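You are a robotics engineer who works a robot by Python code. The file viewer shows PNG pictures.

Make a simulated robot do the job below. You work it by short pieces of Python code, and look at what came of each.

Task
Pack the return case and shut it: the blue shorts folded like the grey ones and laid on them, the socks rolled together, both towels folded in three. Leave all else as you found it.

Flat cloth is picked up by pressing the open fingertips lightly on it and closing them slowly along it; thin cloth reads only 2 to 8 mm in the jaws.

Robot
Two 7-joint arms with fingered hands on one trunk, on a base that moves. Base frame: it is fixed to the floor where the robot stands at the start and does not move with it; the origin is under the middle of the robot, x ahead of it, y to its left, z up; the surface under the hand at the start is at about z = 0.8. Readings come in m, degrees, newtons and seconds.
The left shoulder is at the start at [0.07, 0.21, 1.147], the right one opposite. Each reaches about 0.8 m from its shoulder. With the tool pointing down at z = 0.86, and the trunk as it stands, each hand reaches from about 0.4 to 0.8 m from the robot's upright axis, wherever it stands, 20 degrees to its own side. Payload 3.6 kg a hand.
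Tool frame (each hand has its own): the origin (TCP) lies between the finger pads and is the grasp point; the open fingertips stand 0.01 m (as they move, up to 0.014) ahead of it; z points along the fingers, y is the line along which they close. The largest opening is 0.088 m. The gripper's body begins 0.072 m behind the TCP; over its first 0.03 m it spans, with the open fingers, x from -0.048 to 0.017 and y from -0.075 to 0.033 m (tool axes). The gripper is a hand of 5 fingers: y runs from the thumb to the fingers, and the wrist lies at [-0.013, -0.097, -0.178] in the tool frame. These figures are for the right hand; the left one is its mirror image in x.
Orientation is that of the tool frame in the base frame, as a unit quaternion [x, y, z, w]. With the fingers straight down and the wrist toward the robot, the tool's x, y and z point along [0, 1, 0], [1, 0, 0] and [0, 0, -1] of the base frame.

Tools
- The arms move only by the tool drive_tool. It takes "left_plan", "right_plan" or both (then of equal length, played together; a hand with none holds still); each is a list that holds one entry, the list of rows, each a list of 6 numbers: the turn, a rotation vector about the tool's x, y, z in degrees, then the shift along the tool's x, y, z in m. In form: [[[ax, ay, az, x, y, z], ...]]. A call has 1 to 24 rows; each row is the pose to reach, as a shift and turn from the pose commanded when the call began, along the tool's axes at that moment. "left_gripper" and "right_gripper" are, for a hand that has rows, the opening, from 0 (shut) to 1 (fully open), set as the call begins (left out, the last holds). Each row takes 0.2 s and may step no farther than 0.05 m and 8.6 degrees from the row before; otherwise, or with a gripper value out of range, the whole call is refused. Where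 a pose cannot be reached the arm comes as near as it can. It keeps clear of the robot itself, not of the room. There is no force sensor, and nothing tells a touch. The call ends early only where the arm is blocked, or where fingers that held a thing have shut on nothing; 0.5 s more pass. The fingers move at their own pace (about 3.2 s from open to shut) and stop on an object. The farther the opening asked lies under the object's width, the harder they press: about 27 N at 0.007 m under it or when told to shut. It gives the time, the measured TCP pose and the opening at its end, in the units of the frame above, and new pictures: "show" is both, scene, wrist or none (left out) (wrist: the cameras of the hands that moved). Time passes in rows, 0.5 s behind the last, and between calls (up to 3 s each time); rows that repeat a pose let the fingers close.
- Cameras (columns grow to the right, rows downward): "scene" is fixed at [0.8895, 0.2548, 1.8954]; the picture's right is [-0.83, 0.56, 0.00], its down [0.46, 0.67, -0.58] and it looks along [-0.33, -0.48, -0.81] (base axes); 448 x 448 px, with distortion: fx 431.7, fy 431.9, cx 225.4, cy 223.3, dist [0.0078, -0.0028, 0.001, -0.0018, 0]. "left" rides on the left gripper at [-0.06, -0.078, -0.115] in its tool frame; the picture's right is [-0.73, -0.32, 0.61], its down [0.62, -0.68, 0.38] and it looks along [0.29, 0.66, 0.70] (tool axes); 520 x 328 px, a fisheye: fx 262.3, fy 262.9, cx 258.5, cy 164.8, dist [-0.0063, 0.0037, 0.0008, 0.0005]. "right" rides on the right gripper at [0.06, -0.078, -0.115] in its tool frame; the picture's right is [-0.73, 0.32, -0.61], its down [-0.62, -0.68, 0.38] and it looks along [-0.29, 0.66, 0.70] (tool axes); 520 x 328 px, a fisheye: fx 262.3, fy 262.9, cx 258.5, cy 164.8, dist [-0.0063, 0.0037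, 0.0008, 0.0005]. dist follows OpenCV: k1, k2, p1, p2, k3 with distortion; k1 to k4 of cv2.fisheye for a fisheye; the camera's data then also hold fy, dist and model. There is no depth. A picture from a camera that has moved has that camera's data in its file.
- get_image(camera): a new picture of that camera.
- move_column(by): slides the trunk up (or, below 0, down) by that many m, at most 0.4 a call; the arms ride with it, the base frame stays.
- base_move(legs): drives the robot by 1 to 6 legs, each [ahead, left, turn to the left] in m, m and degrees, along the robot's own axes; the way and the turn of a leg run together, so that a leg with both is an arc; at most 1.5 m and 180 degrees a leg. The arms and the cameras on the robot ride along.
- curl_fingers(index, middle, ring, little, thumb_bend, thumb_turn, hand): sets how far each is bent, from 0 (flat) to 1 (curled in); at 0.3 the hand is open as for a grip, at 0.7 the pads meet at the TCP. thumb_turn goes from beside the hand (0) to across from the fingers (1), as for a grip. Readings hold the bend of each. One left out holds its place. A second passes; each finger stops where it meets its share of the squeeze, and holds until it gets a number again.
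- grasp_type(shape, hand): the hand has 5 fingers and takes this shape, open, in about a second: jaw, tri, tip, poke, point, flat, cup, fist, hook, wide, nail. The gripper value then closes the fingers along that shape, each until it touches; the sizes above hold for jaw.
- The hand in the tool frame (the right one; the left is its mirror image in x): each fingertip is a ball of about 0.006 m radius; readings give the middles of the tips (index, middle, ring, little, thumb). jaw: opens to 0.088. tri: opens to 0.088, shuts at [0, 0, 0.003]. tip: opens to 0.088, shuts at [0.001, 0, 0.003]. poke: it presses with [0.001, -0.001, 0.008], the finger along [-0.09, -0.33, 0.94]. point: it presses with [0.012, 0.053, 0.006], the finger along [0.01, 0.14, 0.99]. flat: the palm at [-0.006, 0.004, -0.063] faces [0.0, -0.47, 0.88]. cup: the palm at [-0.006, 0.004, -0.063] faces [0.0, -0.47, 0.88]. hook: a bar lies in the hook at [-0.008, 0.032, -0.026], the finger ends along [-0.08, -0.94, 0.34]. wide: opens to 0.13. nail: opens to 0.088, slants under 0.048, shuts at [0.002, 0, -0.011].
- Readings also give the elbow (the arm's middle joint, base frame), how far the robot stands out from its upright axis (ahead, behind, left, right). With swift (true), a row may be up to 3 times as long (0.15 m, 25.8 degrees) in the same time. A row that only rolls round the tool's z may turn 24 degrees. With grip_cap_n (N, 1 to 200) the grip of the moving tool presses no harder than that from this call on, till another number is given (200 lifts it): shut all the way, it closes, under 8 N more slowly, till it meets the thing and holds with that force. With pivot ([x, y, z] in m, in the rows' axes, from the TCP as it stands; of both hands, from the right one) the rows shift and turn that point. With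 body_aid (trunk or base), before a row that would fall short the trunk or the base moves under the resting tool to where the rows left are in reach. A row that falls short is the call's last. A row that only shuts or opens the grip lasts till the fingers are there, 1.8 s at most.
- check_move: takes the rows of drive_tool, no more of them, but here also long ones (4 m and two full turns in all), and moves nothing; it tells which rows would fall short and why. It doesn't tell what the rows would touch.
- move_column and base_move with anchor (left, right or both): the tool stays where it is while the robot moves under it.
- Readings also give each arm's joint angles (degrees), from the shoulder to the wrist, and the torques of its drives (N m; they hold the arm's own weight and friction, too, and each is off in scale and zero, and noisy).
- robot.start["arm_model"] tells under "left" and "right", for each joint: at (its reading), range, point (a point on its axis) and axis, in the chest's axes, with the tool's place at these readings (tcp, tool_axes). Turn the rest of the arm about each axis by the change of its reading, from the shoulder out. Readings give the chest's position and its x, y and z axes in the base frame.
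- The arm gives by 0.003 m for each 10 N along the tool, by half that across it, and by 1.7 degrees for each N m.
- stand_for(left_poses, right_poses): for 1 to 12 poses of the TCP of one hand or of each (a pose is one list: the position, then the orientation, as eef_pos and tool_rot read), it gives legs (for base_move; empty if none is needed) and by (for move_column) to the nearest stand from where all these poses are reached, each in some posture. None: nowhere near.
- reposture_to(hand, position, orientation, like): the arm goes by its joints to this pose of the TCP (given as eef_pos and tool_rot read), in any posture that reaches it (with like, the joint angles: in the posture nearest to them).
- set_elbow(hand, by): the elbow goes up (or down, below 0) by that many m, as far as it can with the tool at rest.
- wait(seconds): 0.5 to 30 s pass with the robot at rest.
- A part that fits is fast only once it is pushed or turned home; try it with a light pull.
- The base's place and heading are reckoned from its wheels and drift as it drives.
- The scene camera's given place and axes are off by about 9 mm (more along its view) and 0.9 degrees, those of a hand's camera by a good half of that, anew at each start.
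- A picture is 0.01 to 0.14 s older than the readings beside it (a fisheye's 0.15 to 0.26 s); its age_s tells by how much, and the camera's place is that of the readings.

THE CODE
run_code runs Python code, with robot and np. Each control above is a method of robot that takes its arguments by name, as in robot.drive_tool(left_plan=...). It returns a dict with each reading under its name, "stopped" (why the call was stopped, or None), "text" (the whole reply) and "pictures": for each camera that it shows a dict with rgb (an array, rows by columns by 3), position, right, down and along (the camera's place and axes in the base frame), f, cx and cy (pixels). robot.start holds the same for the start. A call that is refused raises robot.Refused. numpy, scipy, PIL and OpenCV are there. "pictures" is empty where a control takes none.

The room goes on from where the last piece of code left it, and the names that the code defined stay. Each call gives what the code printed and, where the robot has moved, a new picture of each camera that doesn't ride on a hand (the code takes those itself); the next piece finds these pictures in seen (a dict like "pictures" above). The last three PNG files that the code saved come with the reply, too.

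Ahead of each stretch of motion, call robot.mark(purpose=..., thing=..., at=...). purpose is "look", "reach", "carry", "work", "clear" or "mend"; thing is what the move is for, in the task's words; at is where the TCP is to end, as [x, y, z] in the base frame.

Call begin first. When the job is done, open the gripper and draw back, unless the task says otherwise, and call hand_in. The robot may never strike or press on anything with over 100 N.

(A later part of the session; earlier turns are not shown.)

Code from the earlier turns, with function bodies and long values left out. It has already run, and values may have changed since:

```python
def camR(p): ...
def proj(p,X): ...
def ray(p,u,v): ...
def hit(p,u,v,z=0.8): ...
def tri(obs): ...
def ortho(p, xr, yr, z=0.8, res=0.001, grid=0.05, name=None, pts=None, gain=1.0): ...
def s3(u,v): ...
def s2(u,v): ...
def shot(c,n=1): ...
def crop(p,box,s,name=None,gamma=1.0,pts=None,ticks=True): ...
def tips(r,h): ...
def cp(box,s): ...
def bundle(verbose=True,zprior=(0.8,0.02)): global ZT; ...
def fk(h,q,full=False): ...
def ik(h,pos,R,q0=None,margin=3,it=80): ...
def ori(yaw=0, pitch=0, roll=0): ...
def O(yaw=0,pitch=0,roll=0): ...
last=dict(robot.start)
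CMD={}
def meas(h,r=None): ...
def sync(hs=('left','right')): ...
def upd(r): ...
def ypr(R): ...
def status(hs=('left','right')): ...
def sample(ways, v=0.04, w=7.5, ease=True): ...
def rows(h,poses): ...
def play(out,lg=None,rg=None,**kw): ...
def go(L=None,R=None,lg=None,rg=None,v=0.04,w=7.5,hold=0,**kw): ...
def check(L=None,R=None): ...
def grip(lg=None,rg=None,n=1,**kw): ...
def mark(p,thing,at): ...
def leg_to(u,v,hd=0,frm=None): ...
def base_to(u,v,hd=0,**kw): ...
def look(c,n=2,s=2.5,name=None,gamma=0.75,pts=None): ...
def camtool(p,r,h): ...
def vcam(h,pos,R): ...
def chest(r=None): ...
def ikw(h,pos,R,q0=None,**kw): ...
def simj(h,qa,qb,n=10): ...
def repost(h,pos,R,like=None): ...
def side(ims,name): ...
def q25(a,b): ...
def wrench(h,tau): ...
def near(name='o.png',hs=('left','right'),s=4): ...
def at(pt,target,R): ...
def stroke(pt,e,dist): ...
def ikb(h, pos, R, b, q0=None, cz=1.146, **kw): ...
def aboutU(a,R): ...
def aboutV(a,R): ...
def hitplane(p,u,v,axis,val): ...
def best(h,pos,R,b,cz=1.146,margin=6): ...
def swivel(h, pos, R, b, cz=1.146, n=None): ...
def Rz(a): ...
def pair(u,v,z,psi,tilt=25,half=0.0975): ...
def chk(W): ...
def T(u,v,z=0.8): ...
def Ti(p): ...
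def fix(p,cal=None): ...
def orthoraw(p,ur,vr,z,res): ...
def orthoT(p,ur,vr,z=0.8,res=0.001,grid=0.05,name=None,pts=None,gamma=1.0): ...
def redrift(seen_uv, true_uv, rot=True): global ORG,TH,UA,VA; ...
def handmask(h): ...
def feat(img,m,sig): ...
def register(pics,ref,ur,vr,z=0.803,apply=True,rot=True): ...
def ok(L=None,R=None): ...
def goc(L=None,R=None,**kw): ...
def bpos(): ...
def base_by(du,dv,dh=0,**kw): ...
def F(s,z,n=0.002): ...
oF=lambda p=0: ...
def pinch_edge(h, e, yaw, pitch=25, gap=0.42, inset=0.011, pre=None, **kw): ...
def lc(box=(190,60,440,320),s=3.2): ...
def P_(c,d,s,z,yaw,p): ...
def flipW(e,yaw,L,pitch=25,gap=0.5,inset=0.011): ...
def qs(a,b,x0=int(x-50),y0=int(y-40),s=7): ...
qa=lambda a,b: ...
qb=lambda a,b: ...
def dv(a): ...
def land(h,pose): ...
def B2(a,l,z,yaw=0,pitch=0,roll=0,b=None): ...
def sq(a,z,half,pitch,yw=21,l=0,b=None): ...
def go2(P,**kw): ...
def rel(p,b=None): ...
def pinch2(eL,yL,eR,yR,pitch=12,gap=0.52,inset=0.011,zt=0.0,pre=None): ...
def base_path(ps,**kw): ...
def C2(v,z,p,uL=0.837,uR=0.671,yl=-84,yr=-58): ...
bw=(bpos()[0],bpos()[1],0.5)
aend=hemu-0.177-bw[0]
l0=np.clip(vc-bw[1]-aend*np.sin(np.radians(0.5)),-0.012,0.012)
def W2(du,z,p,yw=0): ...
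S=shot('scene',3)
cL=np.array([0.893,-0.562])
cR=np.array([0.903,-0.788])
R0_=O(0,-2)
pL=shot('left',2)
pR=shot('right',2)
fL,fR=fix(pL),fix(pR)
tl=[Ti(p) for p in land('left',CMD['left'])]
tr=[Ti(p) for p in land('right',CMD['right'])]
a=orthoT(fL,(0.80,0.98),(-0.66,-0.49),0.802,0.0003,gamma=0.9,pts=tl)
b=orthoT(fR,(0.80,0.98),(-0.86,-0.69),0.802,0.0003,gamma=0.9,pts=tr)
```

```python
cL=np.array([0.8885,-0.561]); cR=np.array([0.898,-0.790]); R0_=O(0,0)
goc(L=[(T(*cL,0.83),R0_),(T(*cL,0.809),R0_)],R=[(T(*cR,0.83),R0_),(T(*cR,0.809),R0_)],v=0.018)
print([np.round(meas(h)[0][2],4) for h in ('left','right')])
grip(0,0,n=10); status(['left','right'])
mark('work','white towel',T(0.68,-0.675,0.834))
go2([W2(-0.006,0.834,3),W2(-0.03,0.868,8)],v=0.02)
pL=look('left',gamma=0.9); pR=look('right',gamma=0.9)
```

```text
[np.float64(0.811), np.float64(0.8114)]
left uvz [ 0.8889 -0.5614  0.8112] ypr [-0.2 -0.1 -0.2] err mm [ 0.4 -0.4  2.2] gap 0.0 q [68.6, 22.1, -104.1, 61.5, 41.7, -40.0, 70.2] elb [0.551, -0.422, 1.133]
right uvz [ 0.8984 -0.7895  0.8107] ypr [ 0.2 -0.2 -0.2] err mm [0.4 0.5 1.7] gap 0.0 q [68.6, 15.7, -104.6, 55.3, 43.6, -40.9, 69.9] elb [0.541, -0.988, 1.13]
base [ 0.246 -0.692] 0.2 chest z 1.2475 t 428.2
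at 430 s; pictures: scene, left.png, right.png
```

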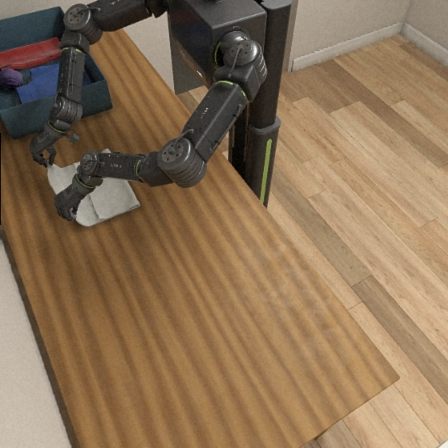

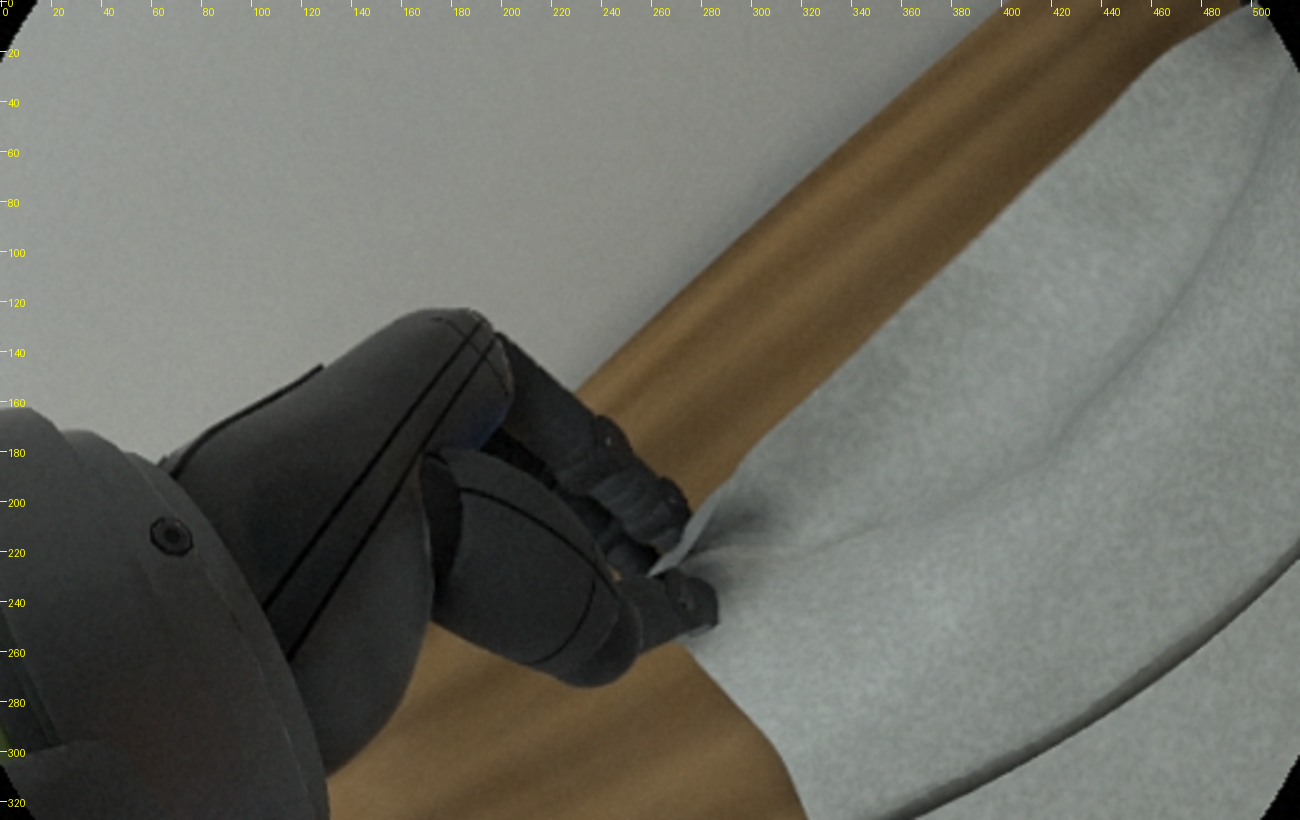

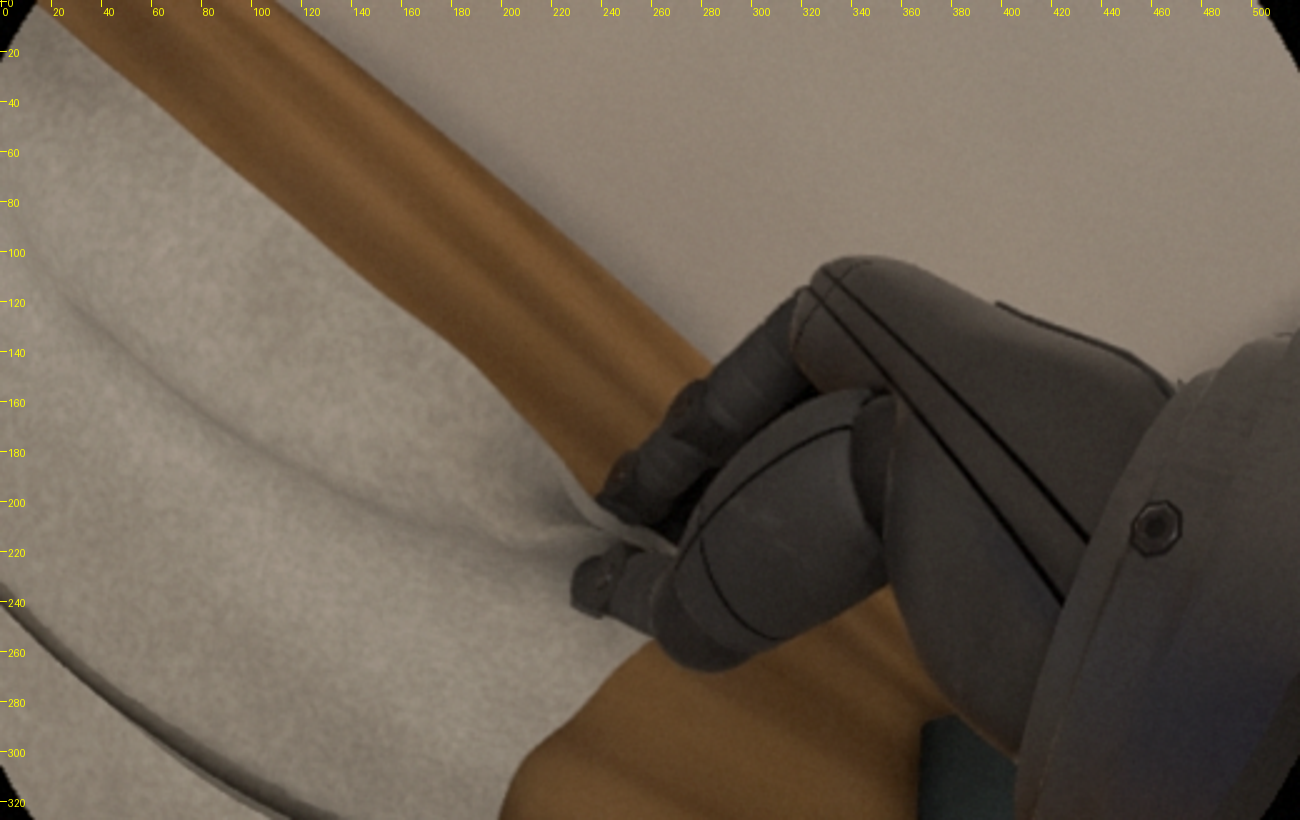

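```python
fL,fR=fix(pL),fix(pR)
eL=[Ti(hit(fL,*q25(*a),0.807)).round(3) for a in [(900,818),(1100,720),(1295,560)]]; eR=[Ti(hit(fR,*q25(*a),0.807)).round(3) for a in [(300,818),(140,720),(5,615)]]; print(eL,eR)
S=shot('scene',3); orthoT(fix(S),(0.6,0.95),(-0.9,-0.5),0.806,0.0006,name='a.png',gamma=0.9)
```

```text
[array([ 0.791, -0.565,  0.807]), array([ 0.785, -0.62 ,  0.807]), array([ 0.783, -0.682,  0.807])] [array([ 0.785, -0.768,  0.807]), array([ 0.783, -0.725,  0.807]), array([ 0.781, -0.686,  0.807])]
at 430 s; pictures: a.png
```

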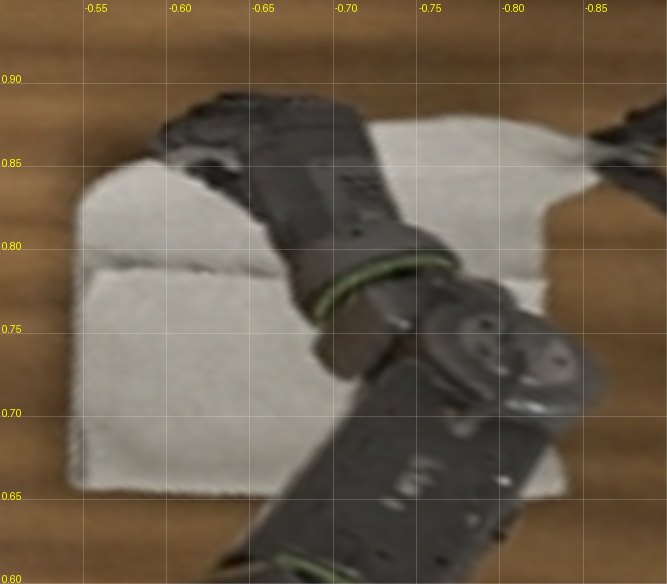

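```python
go2([W2(-0.075,0.89,15,3),W2(-0.128,0.878,23,6),W2(-0.166,0.853,28,8),W2(-0.183,0.832,30,8)],v=0.025)
mark('clear','white towel',T(0.66,-0.675,0.885))
grip(0.32,0.32,n=4); status(['left','right'])
go2([W2(-0.206,0.837,28,8),W2(-0.228,0.858,19,6),W2(-0.222,0.88,8,4)],v=0.022)
S=shot('scene',4); pL=look('left',gamma=1.0); pR=look('right',gamma=1.0); status(['left','right'])
crop(S,(60,135,170,235),9,'a.png',gamma=1.2)
```

```text
left uvz [ 0.7068 -0.5613  0.8315] ypr [-8.  29.8  0.1] err mm [ 1.3 -0.3 -0.5] gap 0.0279 q [49.3, 46.4, -107.2, 112.3, -33.8, -66.9, 110.6] elb [0.453, -0.306, 1.09]
right uvz [ 0.7031 -0.7929  0.8313] ypr [ 8.1 30.   0. ] err mm [ 1.8  0.1 -0.7] gap 0.0291 q [50.6, 40.9, -109.4, 111.7, -32.0, -72.0, 110.4] elb [0.445, -1.11, 1.081]
base [ 0.246 -0.692] 0.2 chest z 1.2474 t 435.2
left uvz [ 0.6679 -0.5612  0.8798] ypr [-3.7  7.8  0.1] err mm [ 1.4 -0.2 -0.2] gap 0.0279 q [60.1, 50.0, -103.1, 128.4, 4.9, -74.1, 94.5] elb [0.47, -0.292, 1.133]
right uvz [ 0.6607 -0.7926  0.8796] ypr [4.1 8.1 0.2] err mm [ 1.3  0.4 -0.4] gap 0.0291 q [48.2, 45.1, -91.1, 128.0, 2.2, -79.9, 87.8] elb [0.434, -1.126, 1.089]
base [ 0.246 -0.692] 0.2 chest z 1.2477 t 436.7
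at 437 s; pictures: scene, left.png, right.png, a.png
```

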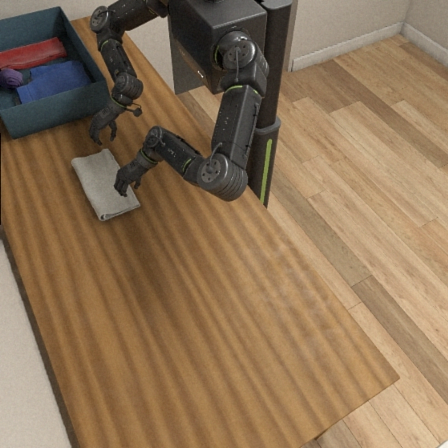

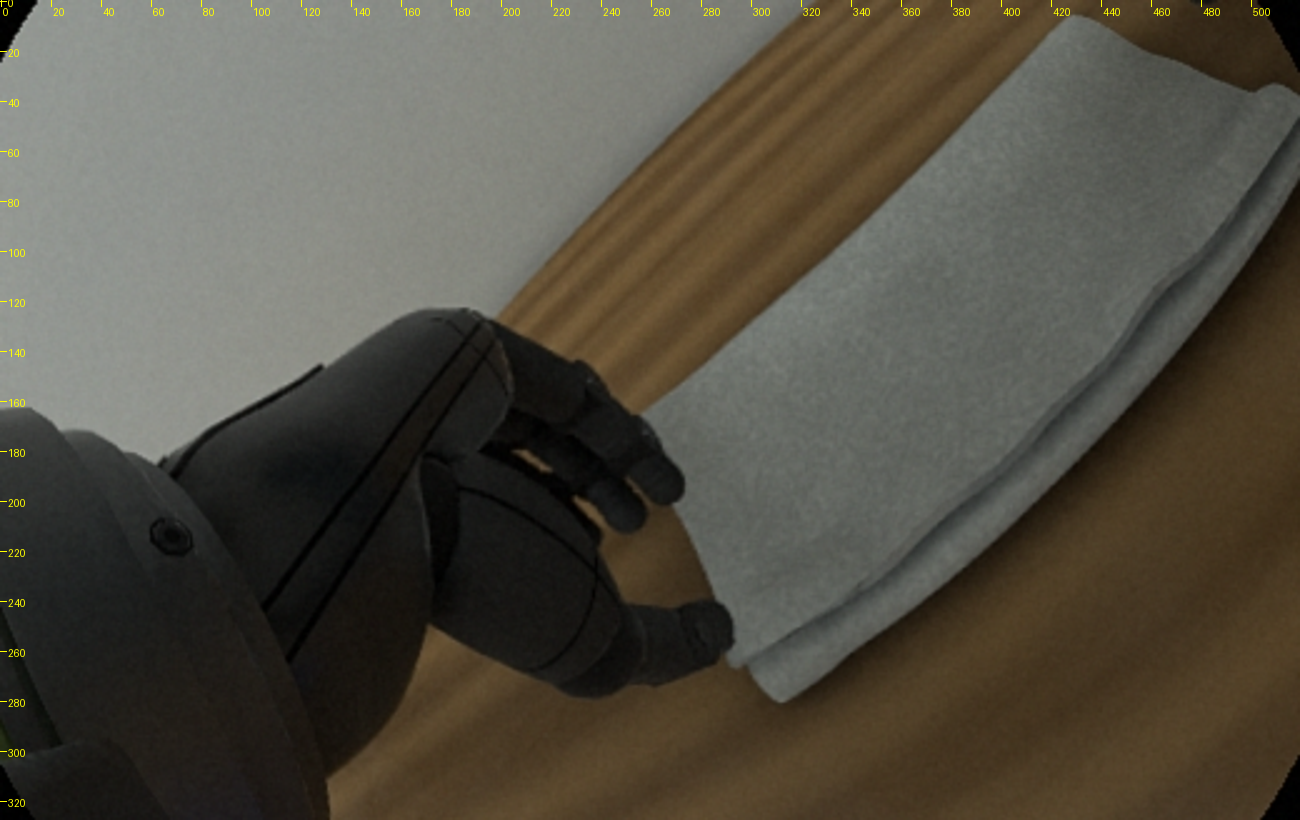

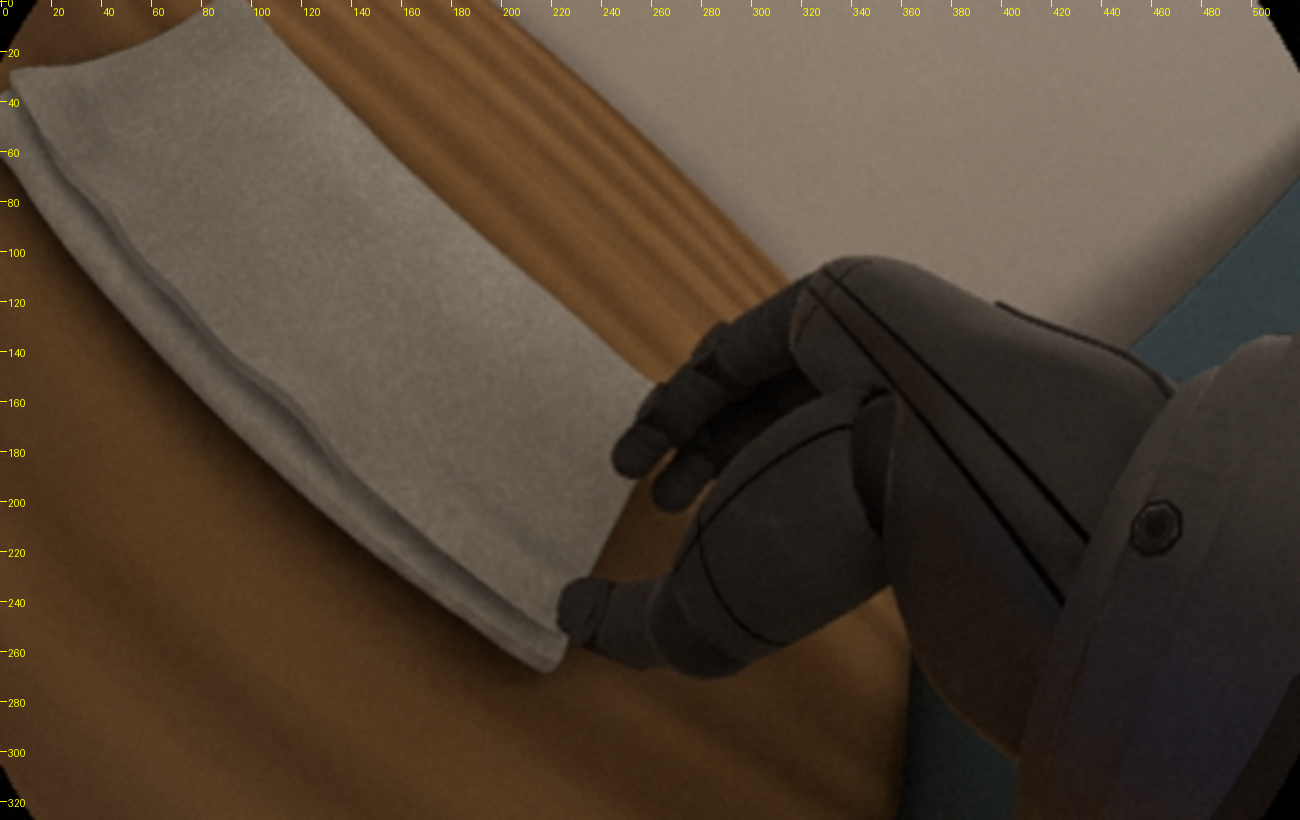

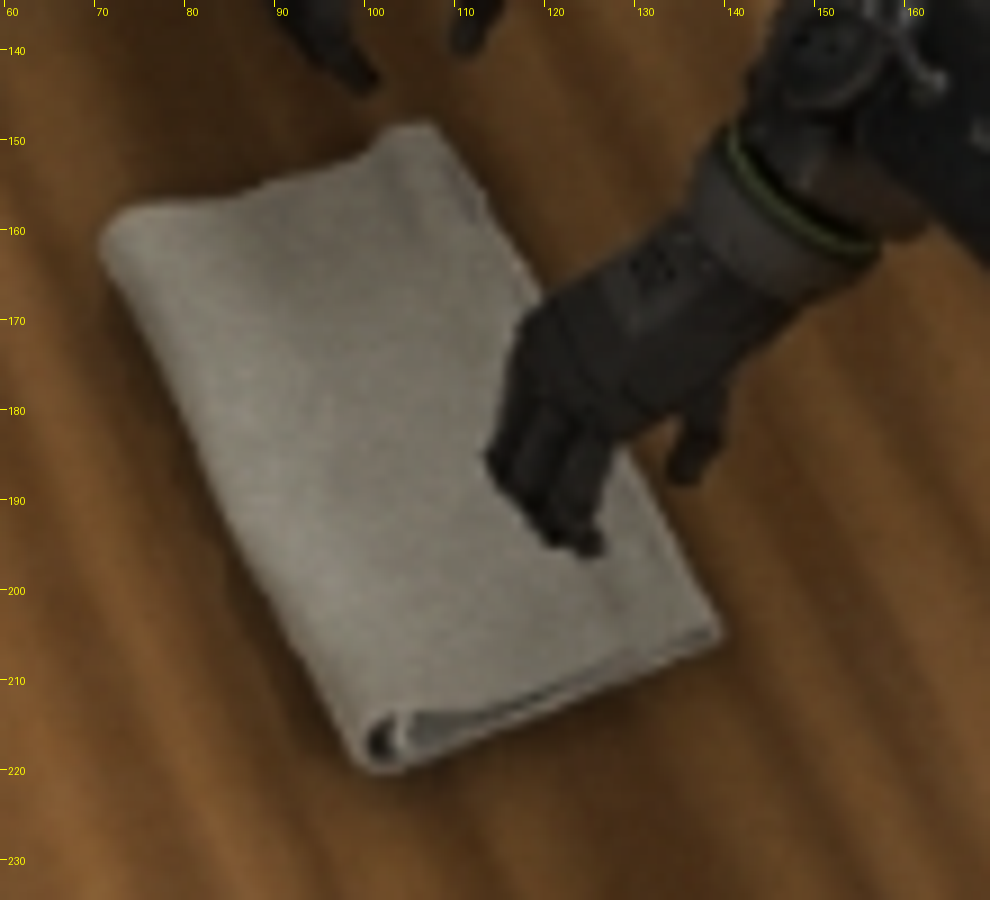

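```python
fL,fR=fix(pL),fix(pR)
print('F1 L',[Ti(hit(fL,*q25(*a),0.806)).round(3) for a in [(783,702),(900,618),(1100,440),(1250,255)]])
print('F1 R',[Ti(hit(fR,*q25(*a),0.806)).round(3) for a in [(548,673),(400,578),(200,400),(60,245)]])
print('hem L',[Ti(hit(fL,*q25(*a),0.817)).round(3) for a in [(735,667),(860,585),(1070,400)]],'R',[Ti(hit(fR,*q25(*a),0.817)).round(3) for a in [(555,632),(400,520),(200,325)]])
print('F2',[Ti(hit(fL,*q25(*a),0.825)).round(3) for a in [(645,410),(850,235),(1068,17)]])
orthoT(fix(S),(0.6,0.85),(-0.88,-0.5),0.81,0.0005,name='a.png',gamma=0.9)
```

```text
F1 L [array([ 0.653, -0.54 ,  0.806]), array([ 0.652, -0.586,  0.806]), array([ 0.652, -0.666,  0.806]), array([ 0.655, -0.751,  0.806])]
F1 R [array([ 0.66 , -0.822,  0.806]), array([ 0.654, -0.767,  0.806]), array([ 0.652, -0.687,  0.806]), array([ 0.65 , -0.612,  0.806])]
hem L [array([ 0.668, -0.535,  0.817]), array([ 0.664, -0.583,  0.817]), array([ 0.663, -0.666,  0.817])] R [array([ 0.667, -0.814,  0.817]), array([ 0.663, -0.756,  0.817]), array([ 0.664, -0.672,  0.817])]
F2 [array([ 0.786, -0.549,  0.825]), array([ 0.778, -0.661,  0.825]), array([ 0.784, -0.816,  0.825])]
at 437 s; pictures: a.png
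```

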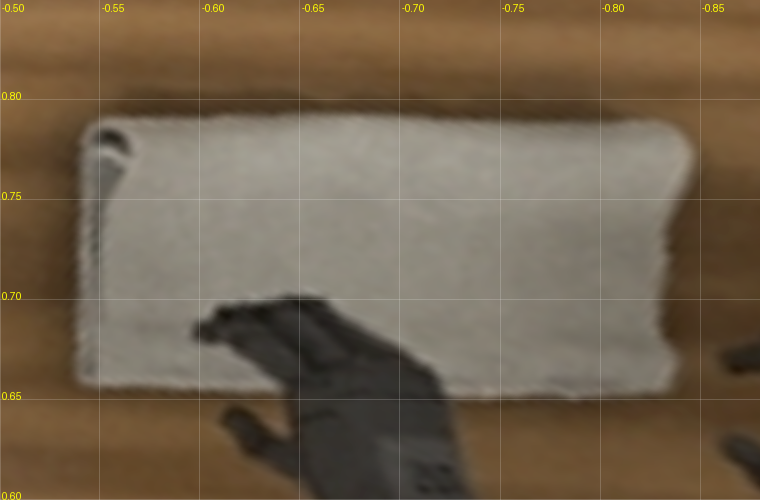

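```python
cL=np.array([0.679,-0.597]); cR=np.array([0.678,-0.763]); RL,RR=O(0,0),O(20,0)
mark('reach','white towel',T(*cL,0.811))
goc(L=[(T(*cL,0.848),RL),(T(*cL,0.8103),RL)],R=[(T(*cR,0.848),RR),(T(*cR,0.8103),RR)],lg=0.66,rg=0.66,v=[0.014,0.016])
grip(0,0,n=11); status(['left','right'])
mark('carry','white towel',T(0.75,-1.47,0.85))
goc(L=[(T(cL[0]+0.006,cL[1],0.84),RL),(T(cL[0]+0.04,cL[1],0.885),RL)],R=[(T(cR[0]+0.006,cR[1],0.84),RR),(T(cR[0]+0.04,cR[1],0.885),RR)],v=0.02)
S=shot('scene',3); pL=look('left',gamma=1.0); pR=look('right',gamma=1.0); status(['left','right'])
crop(S,(60,135,170,235),9,'a.png',gamma=1.0)
```

```text
left uvz [ 0.6822 -0.5984  0.8157] ypr [-0.3  1.  -0.1] err mm [ 3.2 -1.4  5.4] gap 0.0146 q [56.3, 37.7, -102.2, 112.1, 11.1, -71.9, 96.1] elb [0.494, -0.345, 1.098]
right uvz [ 0.6809 -0.7611  0.8157] ypr [20.2  1.   0.2] err mm [2.9 1.9 5.4] gap 0.0127 q [50.7, 39.3, -94.4, 111.1, 12.3, -59.3, 73.6] elb [0.455, -1.101, 1.084]
base [ 0.246 -0.692] 0.2 chest z 1.2475 t 444.3
left uvz [ 0.72   -0.5981  0.8852] ypr [-0.3 -0.1 -0.1] err mm [ 1.  -1.1  0.2] gap 0.0136 q [65.1, 39.1, -97.4, 115.1, 24.2, -74.4, 89.2] elb [0.513, -0.339, 1.137]
right uvz [ 0.7196 -0.7631  0.8847] ypr [19.9  0.2 -0. ] err mm [ 1.6 -0.1 -0.3] gap 0.0118 q [60.2, 40.3, -91.0, 113.8, 26.3, -63.0, 67.3] elb [0.477, -1.107, 1.123]
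base [ 0.246 -0.692] 0.2 chest z 1.2485 t 445.9
at 446 s; pictures: scene, left.png, right.png, a.png
```

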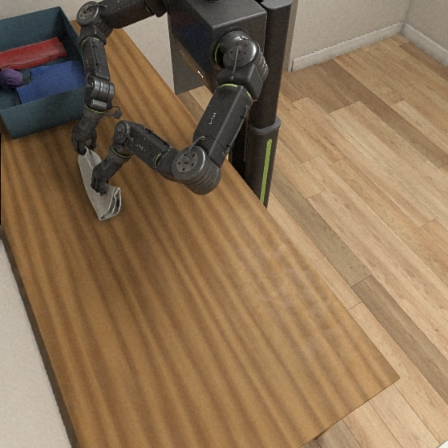

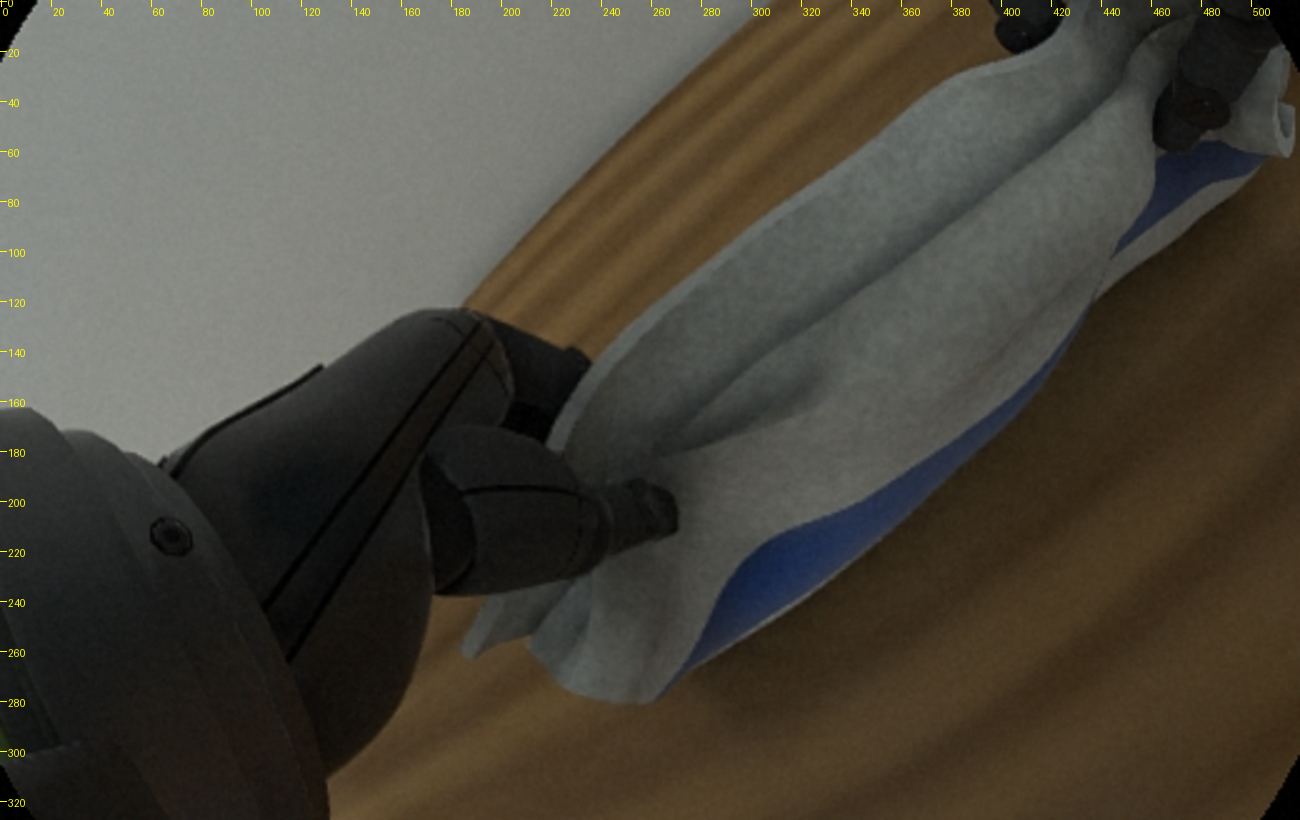

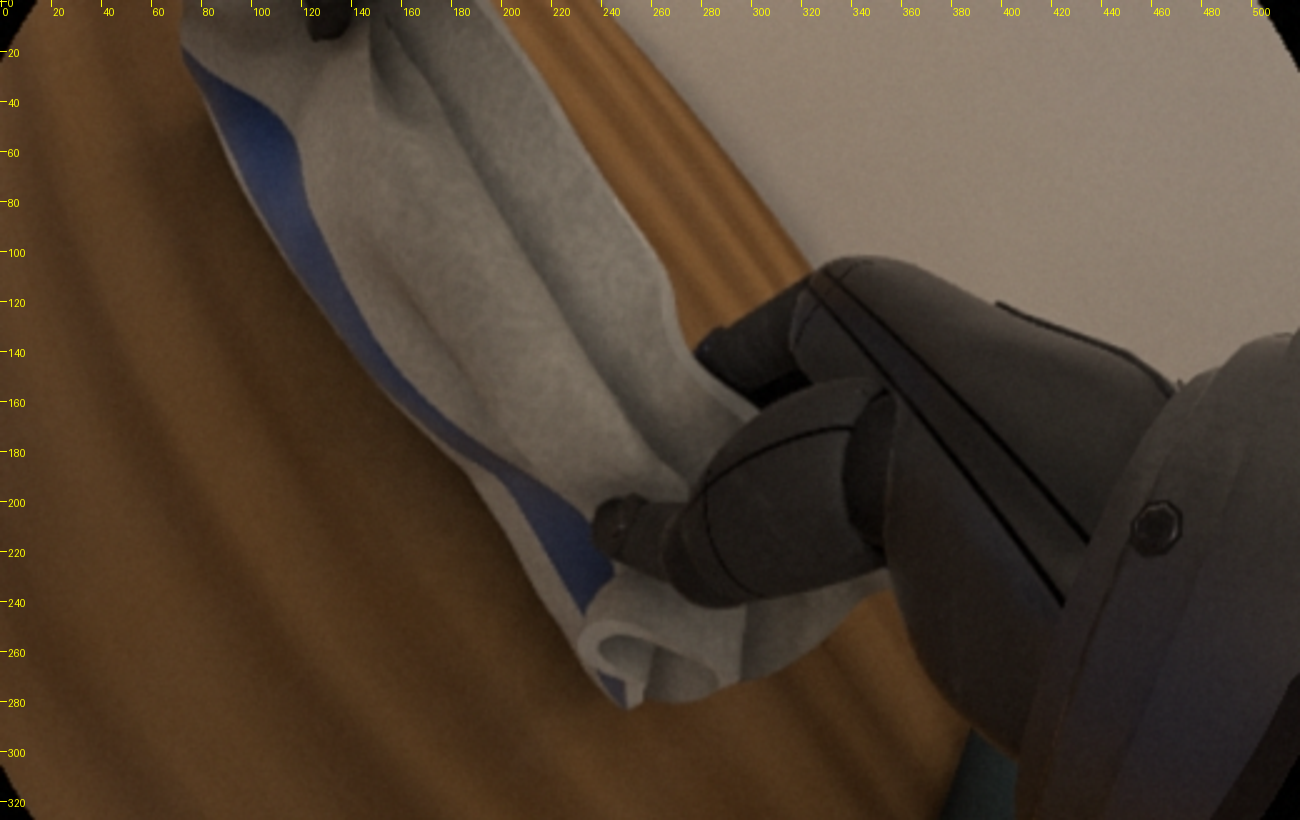

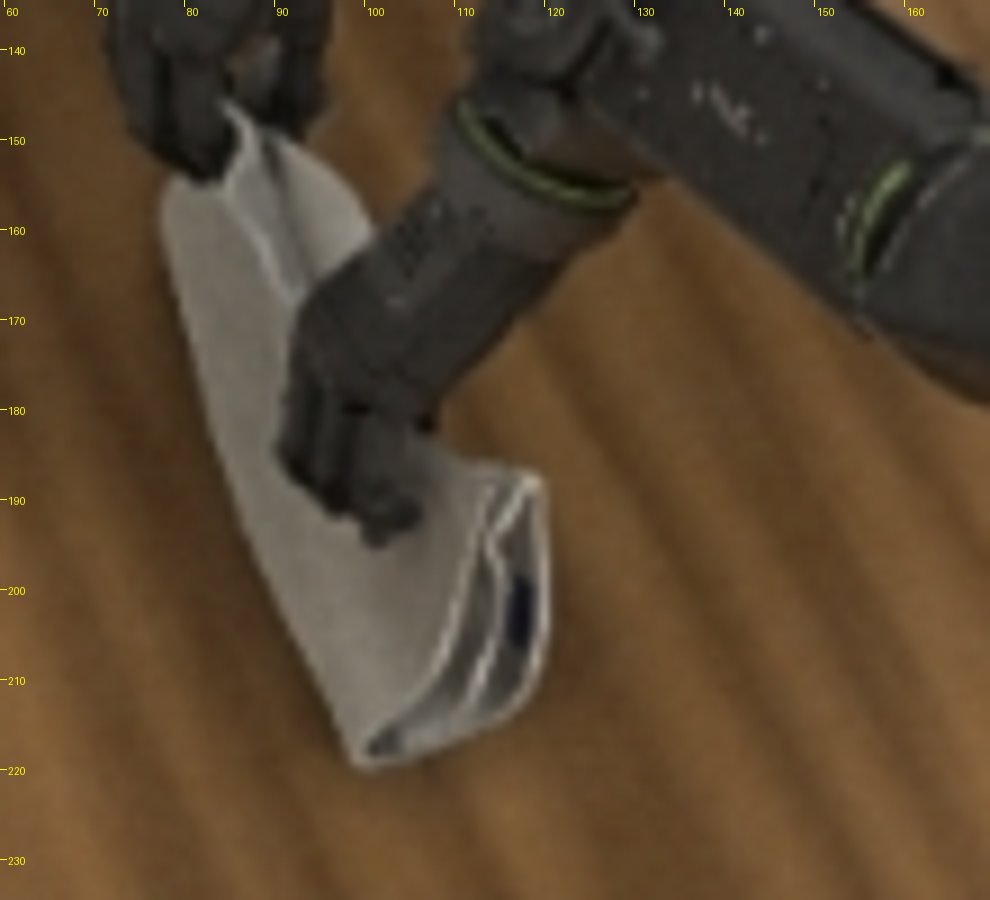

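```python
go2([(B2(0.535,0.12,0.98,-8,3),B2(0.515,-0.045,0.98,12,2)),(B2(0.60,0.15,1.09,-18,5),B2(0.548,-0.007,1.09,3,3))],v=0.035)
base_path([(0.222,-0.88,-26),(0.234,-1.078,-52)])
S=shot('scene',3); pL=look('left',gamma=0.8); pR=look('right',gamma=0.8); status(['left','right'])
```

```text
None [  0.237  -1.078 -52.465]
left uvz [ 0.7246 -1.4588  1.0896] ypr [-70.3   5.1  -0.1] err mm [0. 0. 0.] gap 0.0124 q [89.8, 47.3, -87.6, 101.3, 63.0, -59.1, 43.1] elb [0.69, -1.094, 1.248]
right uvz [ 0.5691 -1.5127  1.0896] ypr [-49.2   3.2  -0. ] err mm [0. 0. 0.] gap 0.0112 q [102.2, 22.7, -101.3, 104.1, 58.6, -74.3, 85.5] elb [0.142, -1.561, 1.304]
base [ 0.237 -1.078] -52.5 chest z 1.2477 t 452.9
at 453 s; pictures: scene, left.png, right.png
```

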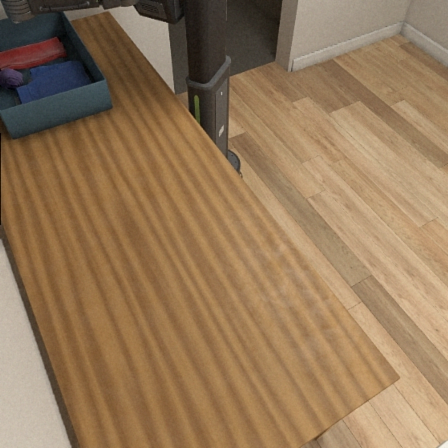

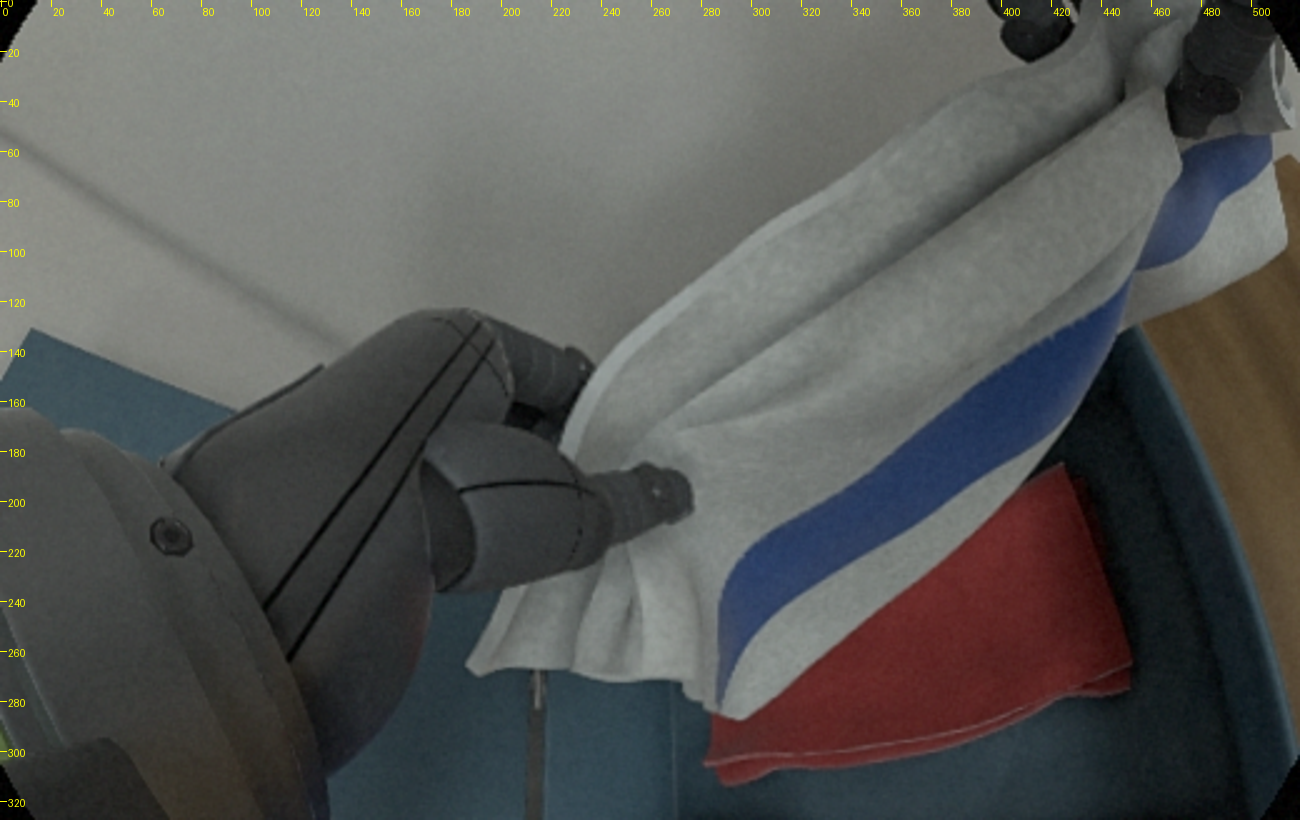

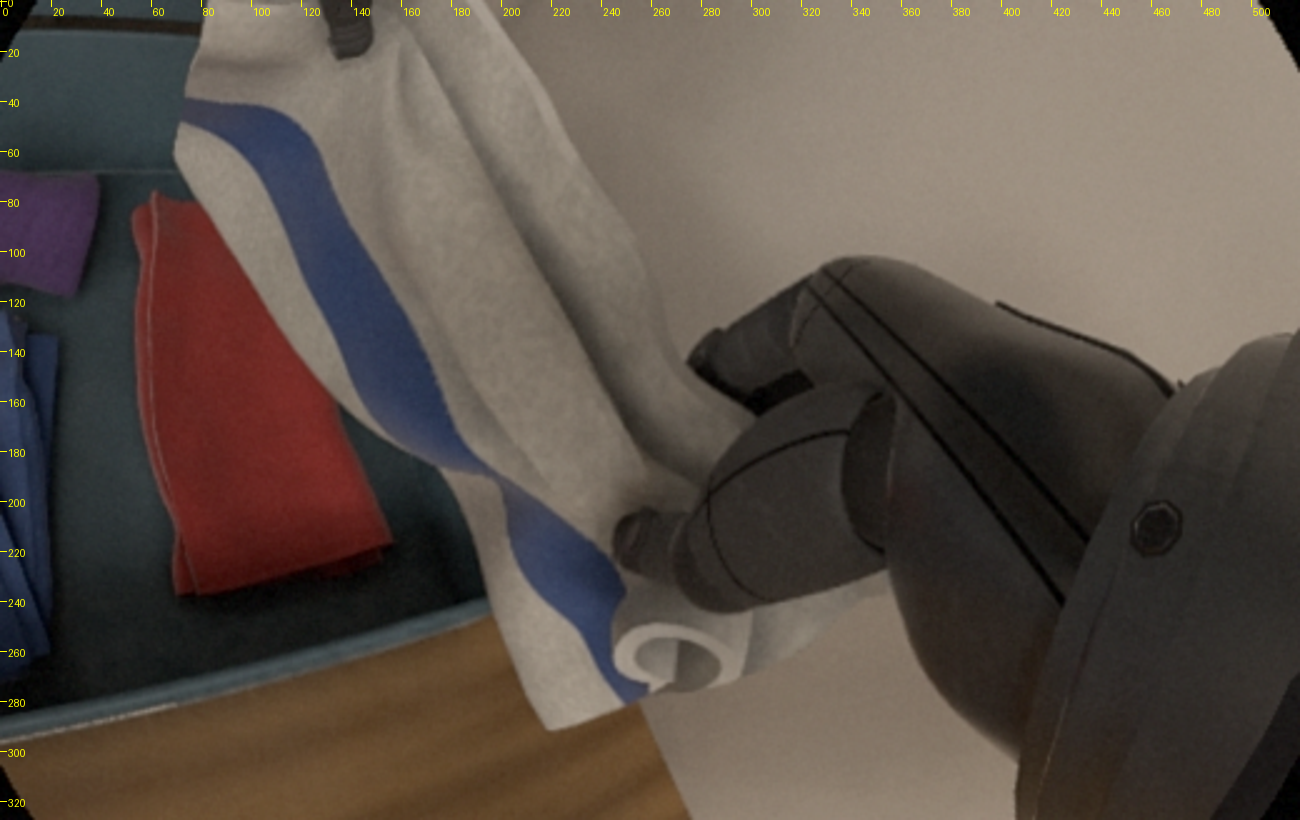

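```python
fL,fR=fix(pL),fix(pR)
print('near rim R',[Ti(hit(fR,*q25(*a),0.93)).round(3) for a in [(10,720),(250,668),(480,603)]])
print('near rim L',[Ti(hit(fL,*q25(*a),0.93)).round(3) for a in [(1143,340),(1225,530),(1292,740)]])
print('far floor R',[Ti(hit(fR,*q25(*a),0.806)).round(3) for a in [(10,169),(170,172)]],'L',[Ti(hit(fL,*q25(*a),0.806)).round(3) for a in [(674,700),(676,810)]])
for nm,a,b in [('red F1 far',(728,787),(132,213)),('red F1 near',(1130,688),(177,596)),('red F2 near',(1063,463),(392,545)),('white bottom right',(1287,248),(551,730)),('white bottom left',(740,720),(175,155))]:
    X,res=tri([(fL,*q25(*a)),(fR,*q25(*b))]); print(nm,Ti(X).round(3),res)
print('socks',Ti(hit(fR,*q25(75,297),0.815)).round(3),Ti(hit(fR,*q25(99,182),0.82)).round(3))
```

```text
near rim R [array([ 0.57 , -1.344,  0.93 ]), array([ 0.572, -1.446,  0.93 ]), array([ 0.573, -1.555,  0.93 ])]
near rim L [array([ 0.574, -1.559,  0.93 ]), array([ 0.575, -1.464,  0.93 ]), array([ 0.572, -1.378,  0.93 ])]
far floor R [array([ 0.943, -1.314,  0.806]), array([ 0.938, -1.447,  0.806])] L [array([ 0.936, -1.489,  0.806]), array([ 0.936, -1.404,  0.806])]
red F1 far [ 0.878 -1.418  0.828] [0.0001 0.0001]
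red F1 near [ 0.627 -1.428  0.81 ] [0.0002 0.0002]
red F2 near [ 0.629 -1.564  0.826] [0.0008 0.0008]
white bottom right [ 0.519 -1.528  0.997] [0.0006 0.0006]
white bottom left [ 0.767 -1.434  0.992] [0.0003 0.0003]
socks [ 0.82  -1.379  0.815] [ 0.914 -1.39   0.82 ]
at 453 s; pictures: none, as the robot has not moved
```

```python
def C2(v,z,p,uL=0.842,uR=0.677,yl=-88,yr=-60): return ((T(uL,v,z),O(yl,p+4)),(T(uR,v-0.004,z),O(yr,p)))
P=[((T(0.805,-1.515,1.055),O(-80,6)),(T(0.642,-1.54,1.055),O(-55,3))),C2(-1.546,0.98,4,yl=-85),C2(-1.547,0.938,6,yl=-85),C2(-1.526,0.908,9),C2(-1.49,0.876,13),C2(-1.456,0.848,16)]
Pw=[C2(-1.443,0.856,15),C2(-1.432,0.878,11),C2(-1.43,0.915,6),C2(-1.435,1.0,0,uL=0.83,uR=0.665,yl=-75,yr=-48)]
print(ok([p[0] for p in P+Pw],[p[1] for p in P+Pw]))
mark('carry','white towel',T(0.76,-1.458,0.848))
go2(P,v=[0.035,0.035,0.025,0.022,0.022,0.022])
S=shot('scene',3); pL=look('left',gamma=0.8); pR=look('right',gamma=0.8); status(['left','right'])
```

```text
True
left uvz [ 0.8422 -1.4559  0.846 ] ypr [-88.4  19.8   0.1] err mm [ 0.2  0.1 -2. ] gap 0.0127 q [48.1, 35.2, -58.0, 50.3, 111.9, -28.1, -62.4] elb [0.638, -1.104, 1.083]
right uvz [ 0.6778 -1.4601  0.8486] ypr [-59.8  16.1  -0. ] err mm [ 0.8 -0.1  0.6] gap 0.0112 q [57.1, -8.0, -94.0, 59.6, 5.2, -73.2, 96.5] elb [0.252, -1.435, 1.083]
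base [ 0.237 -1.078] -52.5 chest z 1.2479 t 456.4
at 456 s; pictures: scene, left.png, right.png
```

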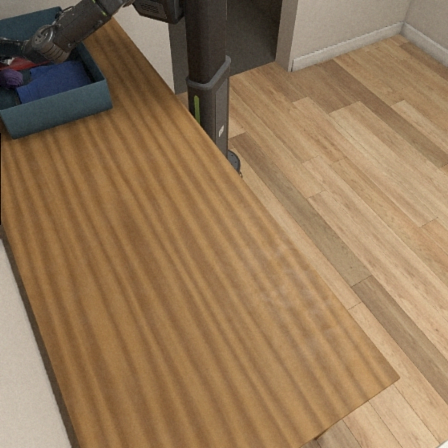

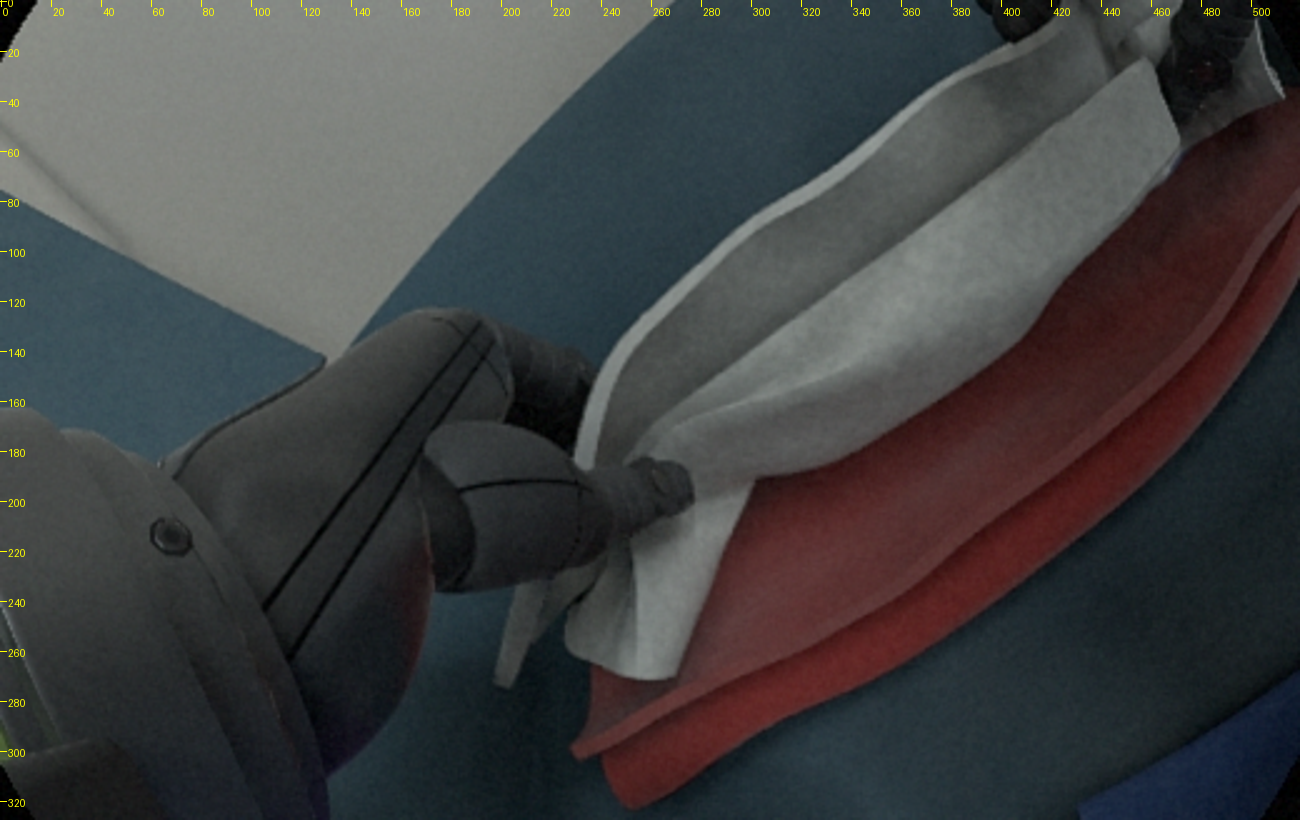

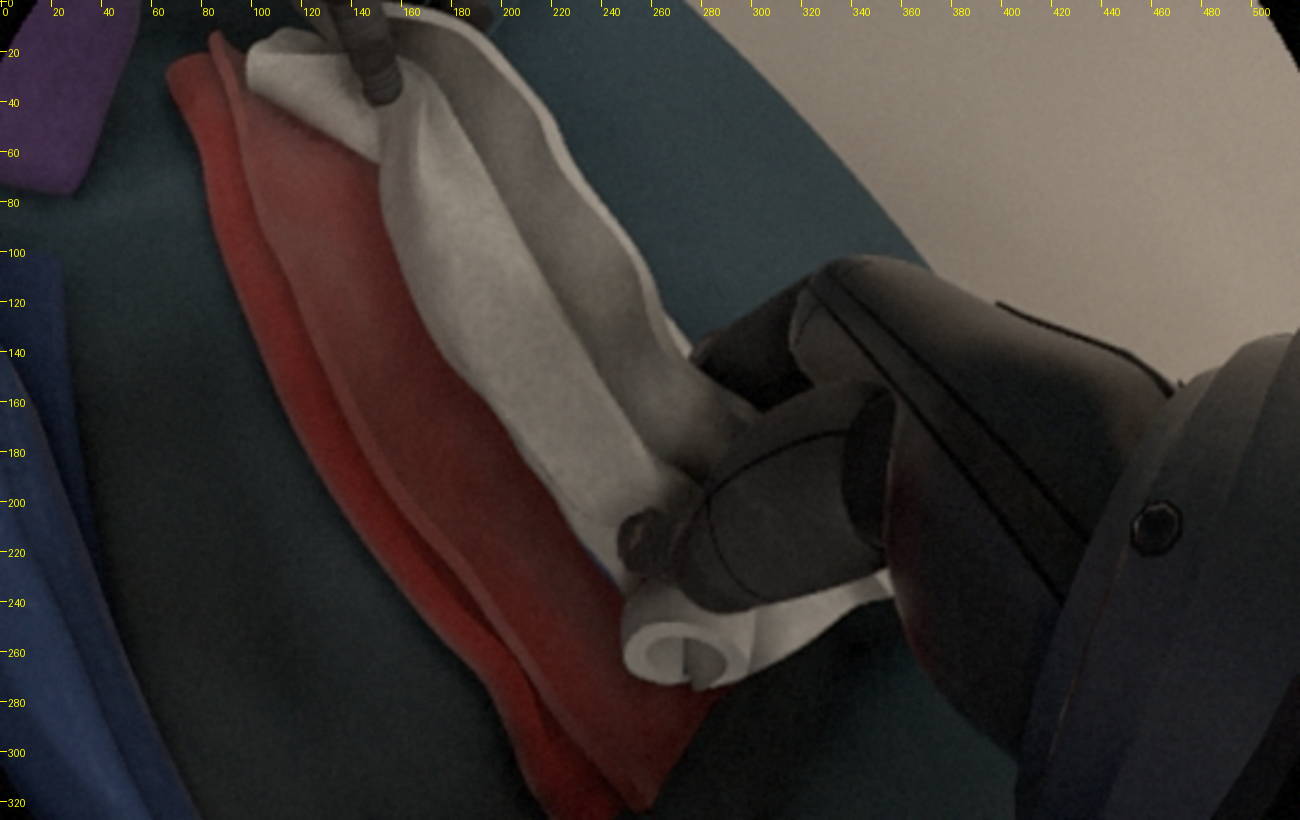

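```python
mark('clear','white towel',T(0.75,-1.44,1.0))
grip(0.58,0.58,n=7); status(['left','right'])
go2(Pw,v=[0.015,0.02,0.03,0.04])
S=shot('scene',3); pL=look('left',gamma=0.8); pR=look('right',gamma=0.8); status(['left','right'])
```

```text
left uvz [ 0.8411 -1.4563  0.8481] ypr [-88.3  19.9  -0.1] err mm [-0.9 -0.3  0.1] gap 0.0518 q [48.2, 35.6, -58.4, 51.2, 111.5, -27.8, -61.4] elb [0.639, -1.103, 1.083]
right uvz [ 0.6773 -1.4601  0.8479] ypr [-59.8  16.   -0. ] err mm [ 0.3 -0.1 -0.1] gap 0.0515 q [57.0, -8.0, -94.1, 59.6, 5.2, -73.2, 96.6] elb [0.252, -1.434, 1.083]
base [ 0.237 -1.078] -52.5 chest z 1.2478 t 459.2
left uvz [ 0.828  -1.4363  0.9998] ypr [-75.2   4.2  -0. ] err mm [-2.  -1.3 -0.2] gap 0.0518 q [76.3, 50.1, -82.7, 81.8, 73.6, -44.9, 12.3] elb [0.69, -1.074, 1.2]
right uvz [ 0.6646 -1.439   1.0001] ypr [-48.3   0.1   0.1] err mm [-0.4 -0.   0.1] gap 0.0515 q [83.8, 0.9, -95.0, 81.6, 47.3, -77.3, 83.4] elb [0.245, -1.507, 1.212]
base [ 0.237 -1.078] -52.5 chest z 1.2476 t 461.8
at 462 s; pictures: scene, left.png, right.png
```

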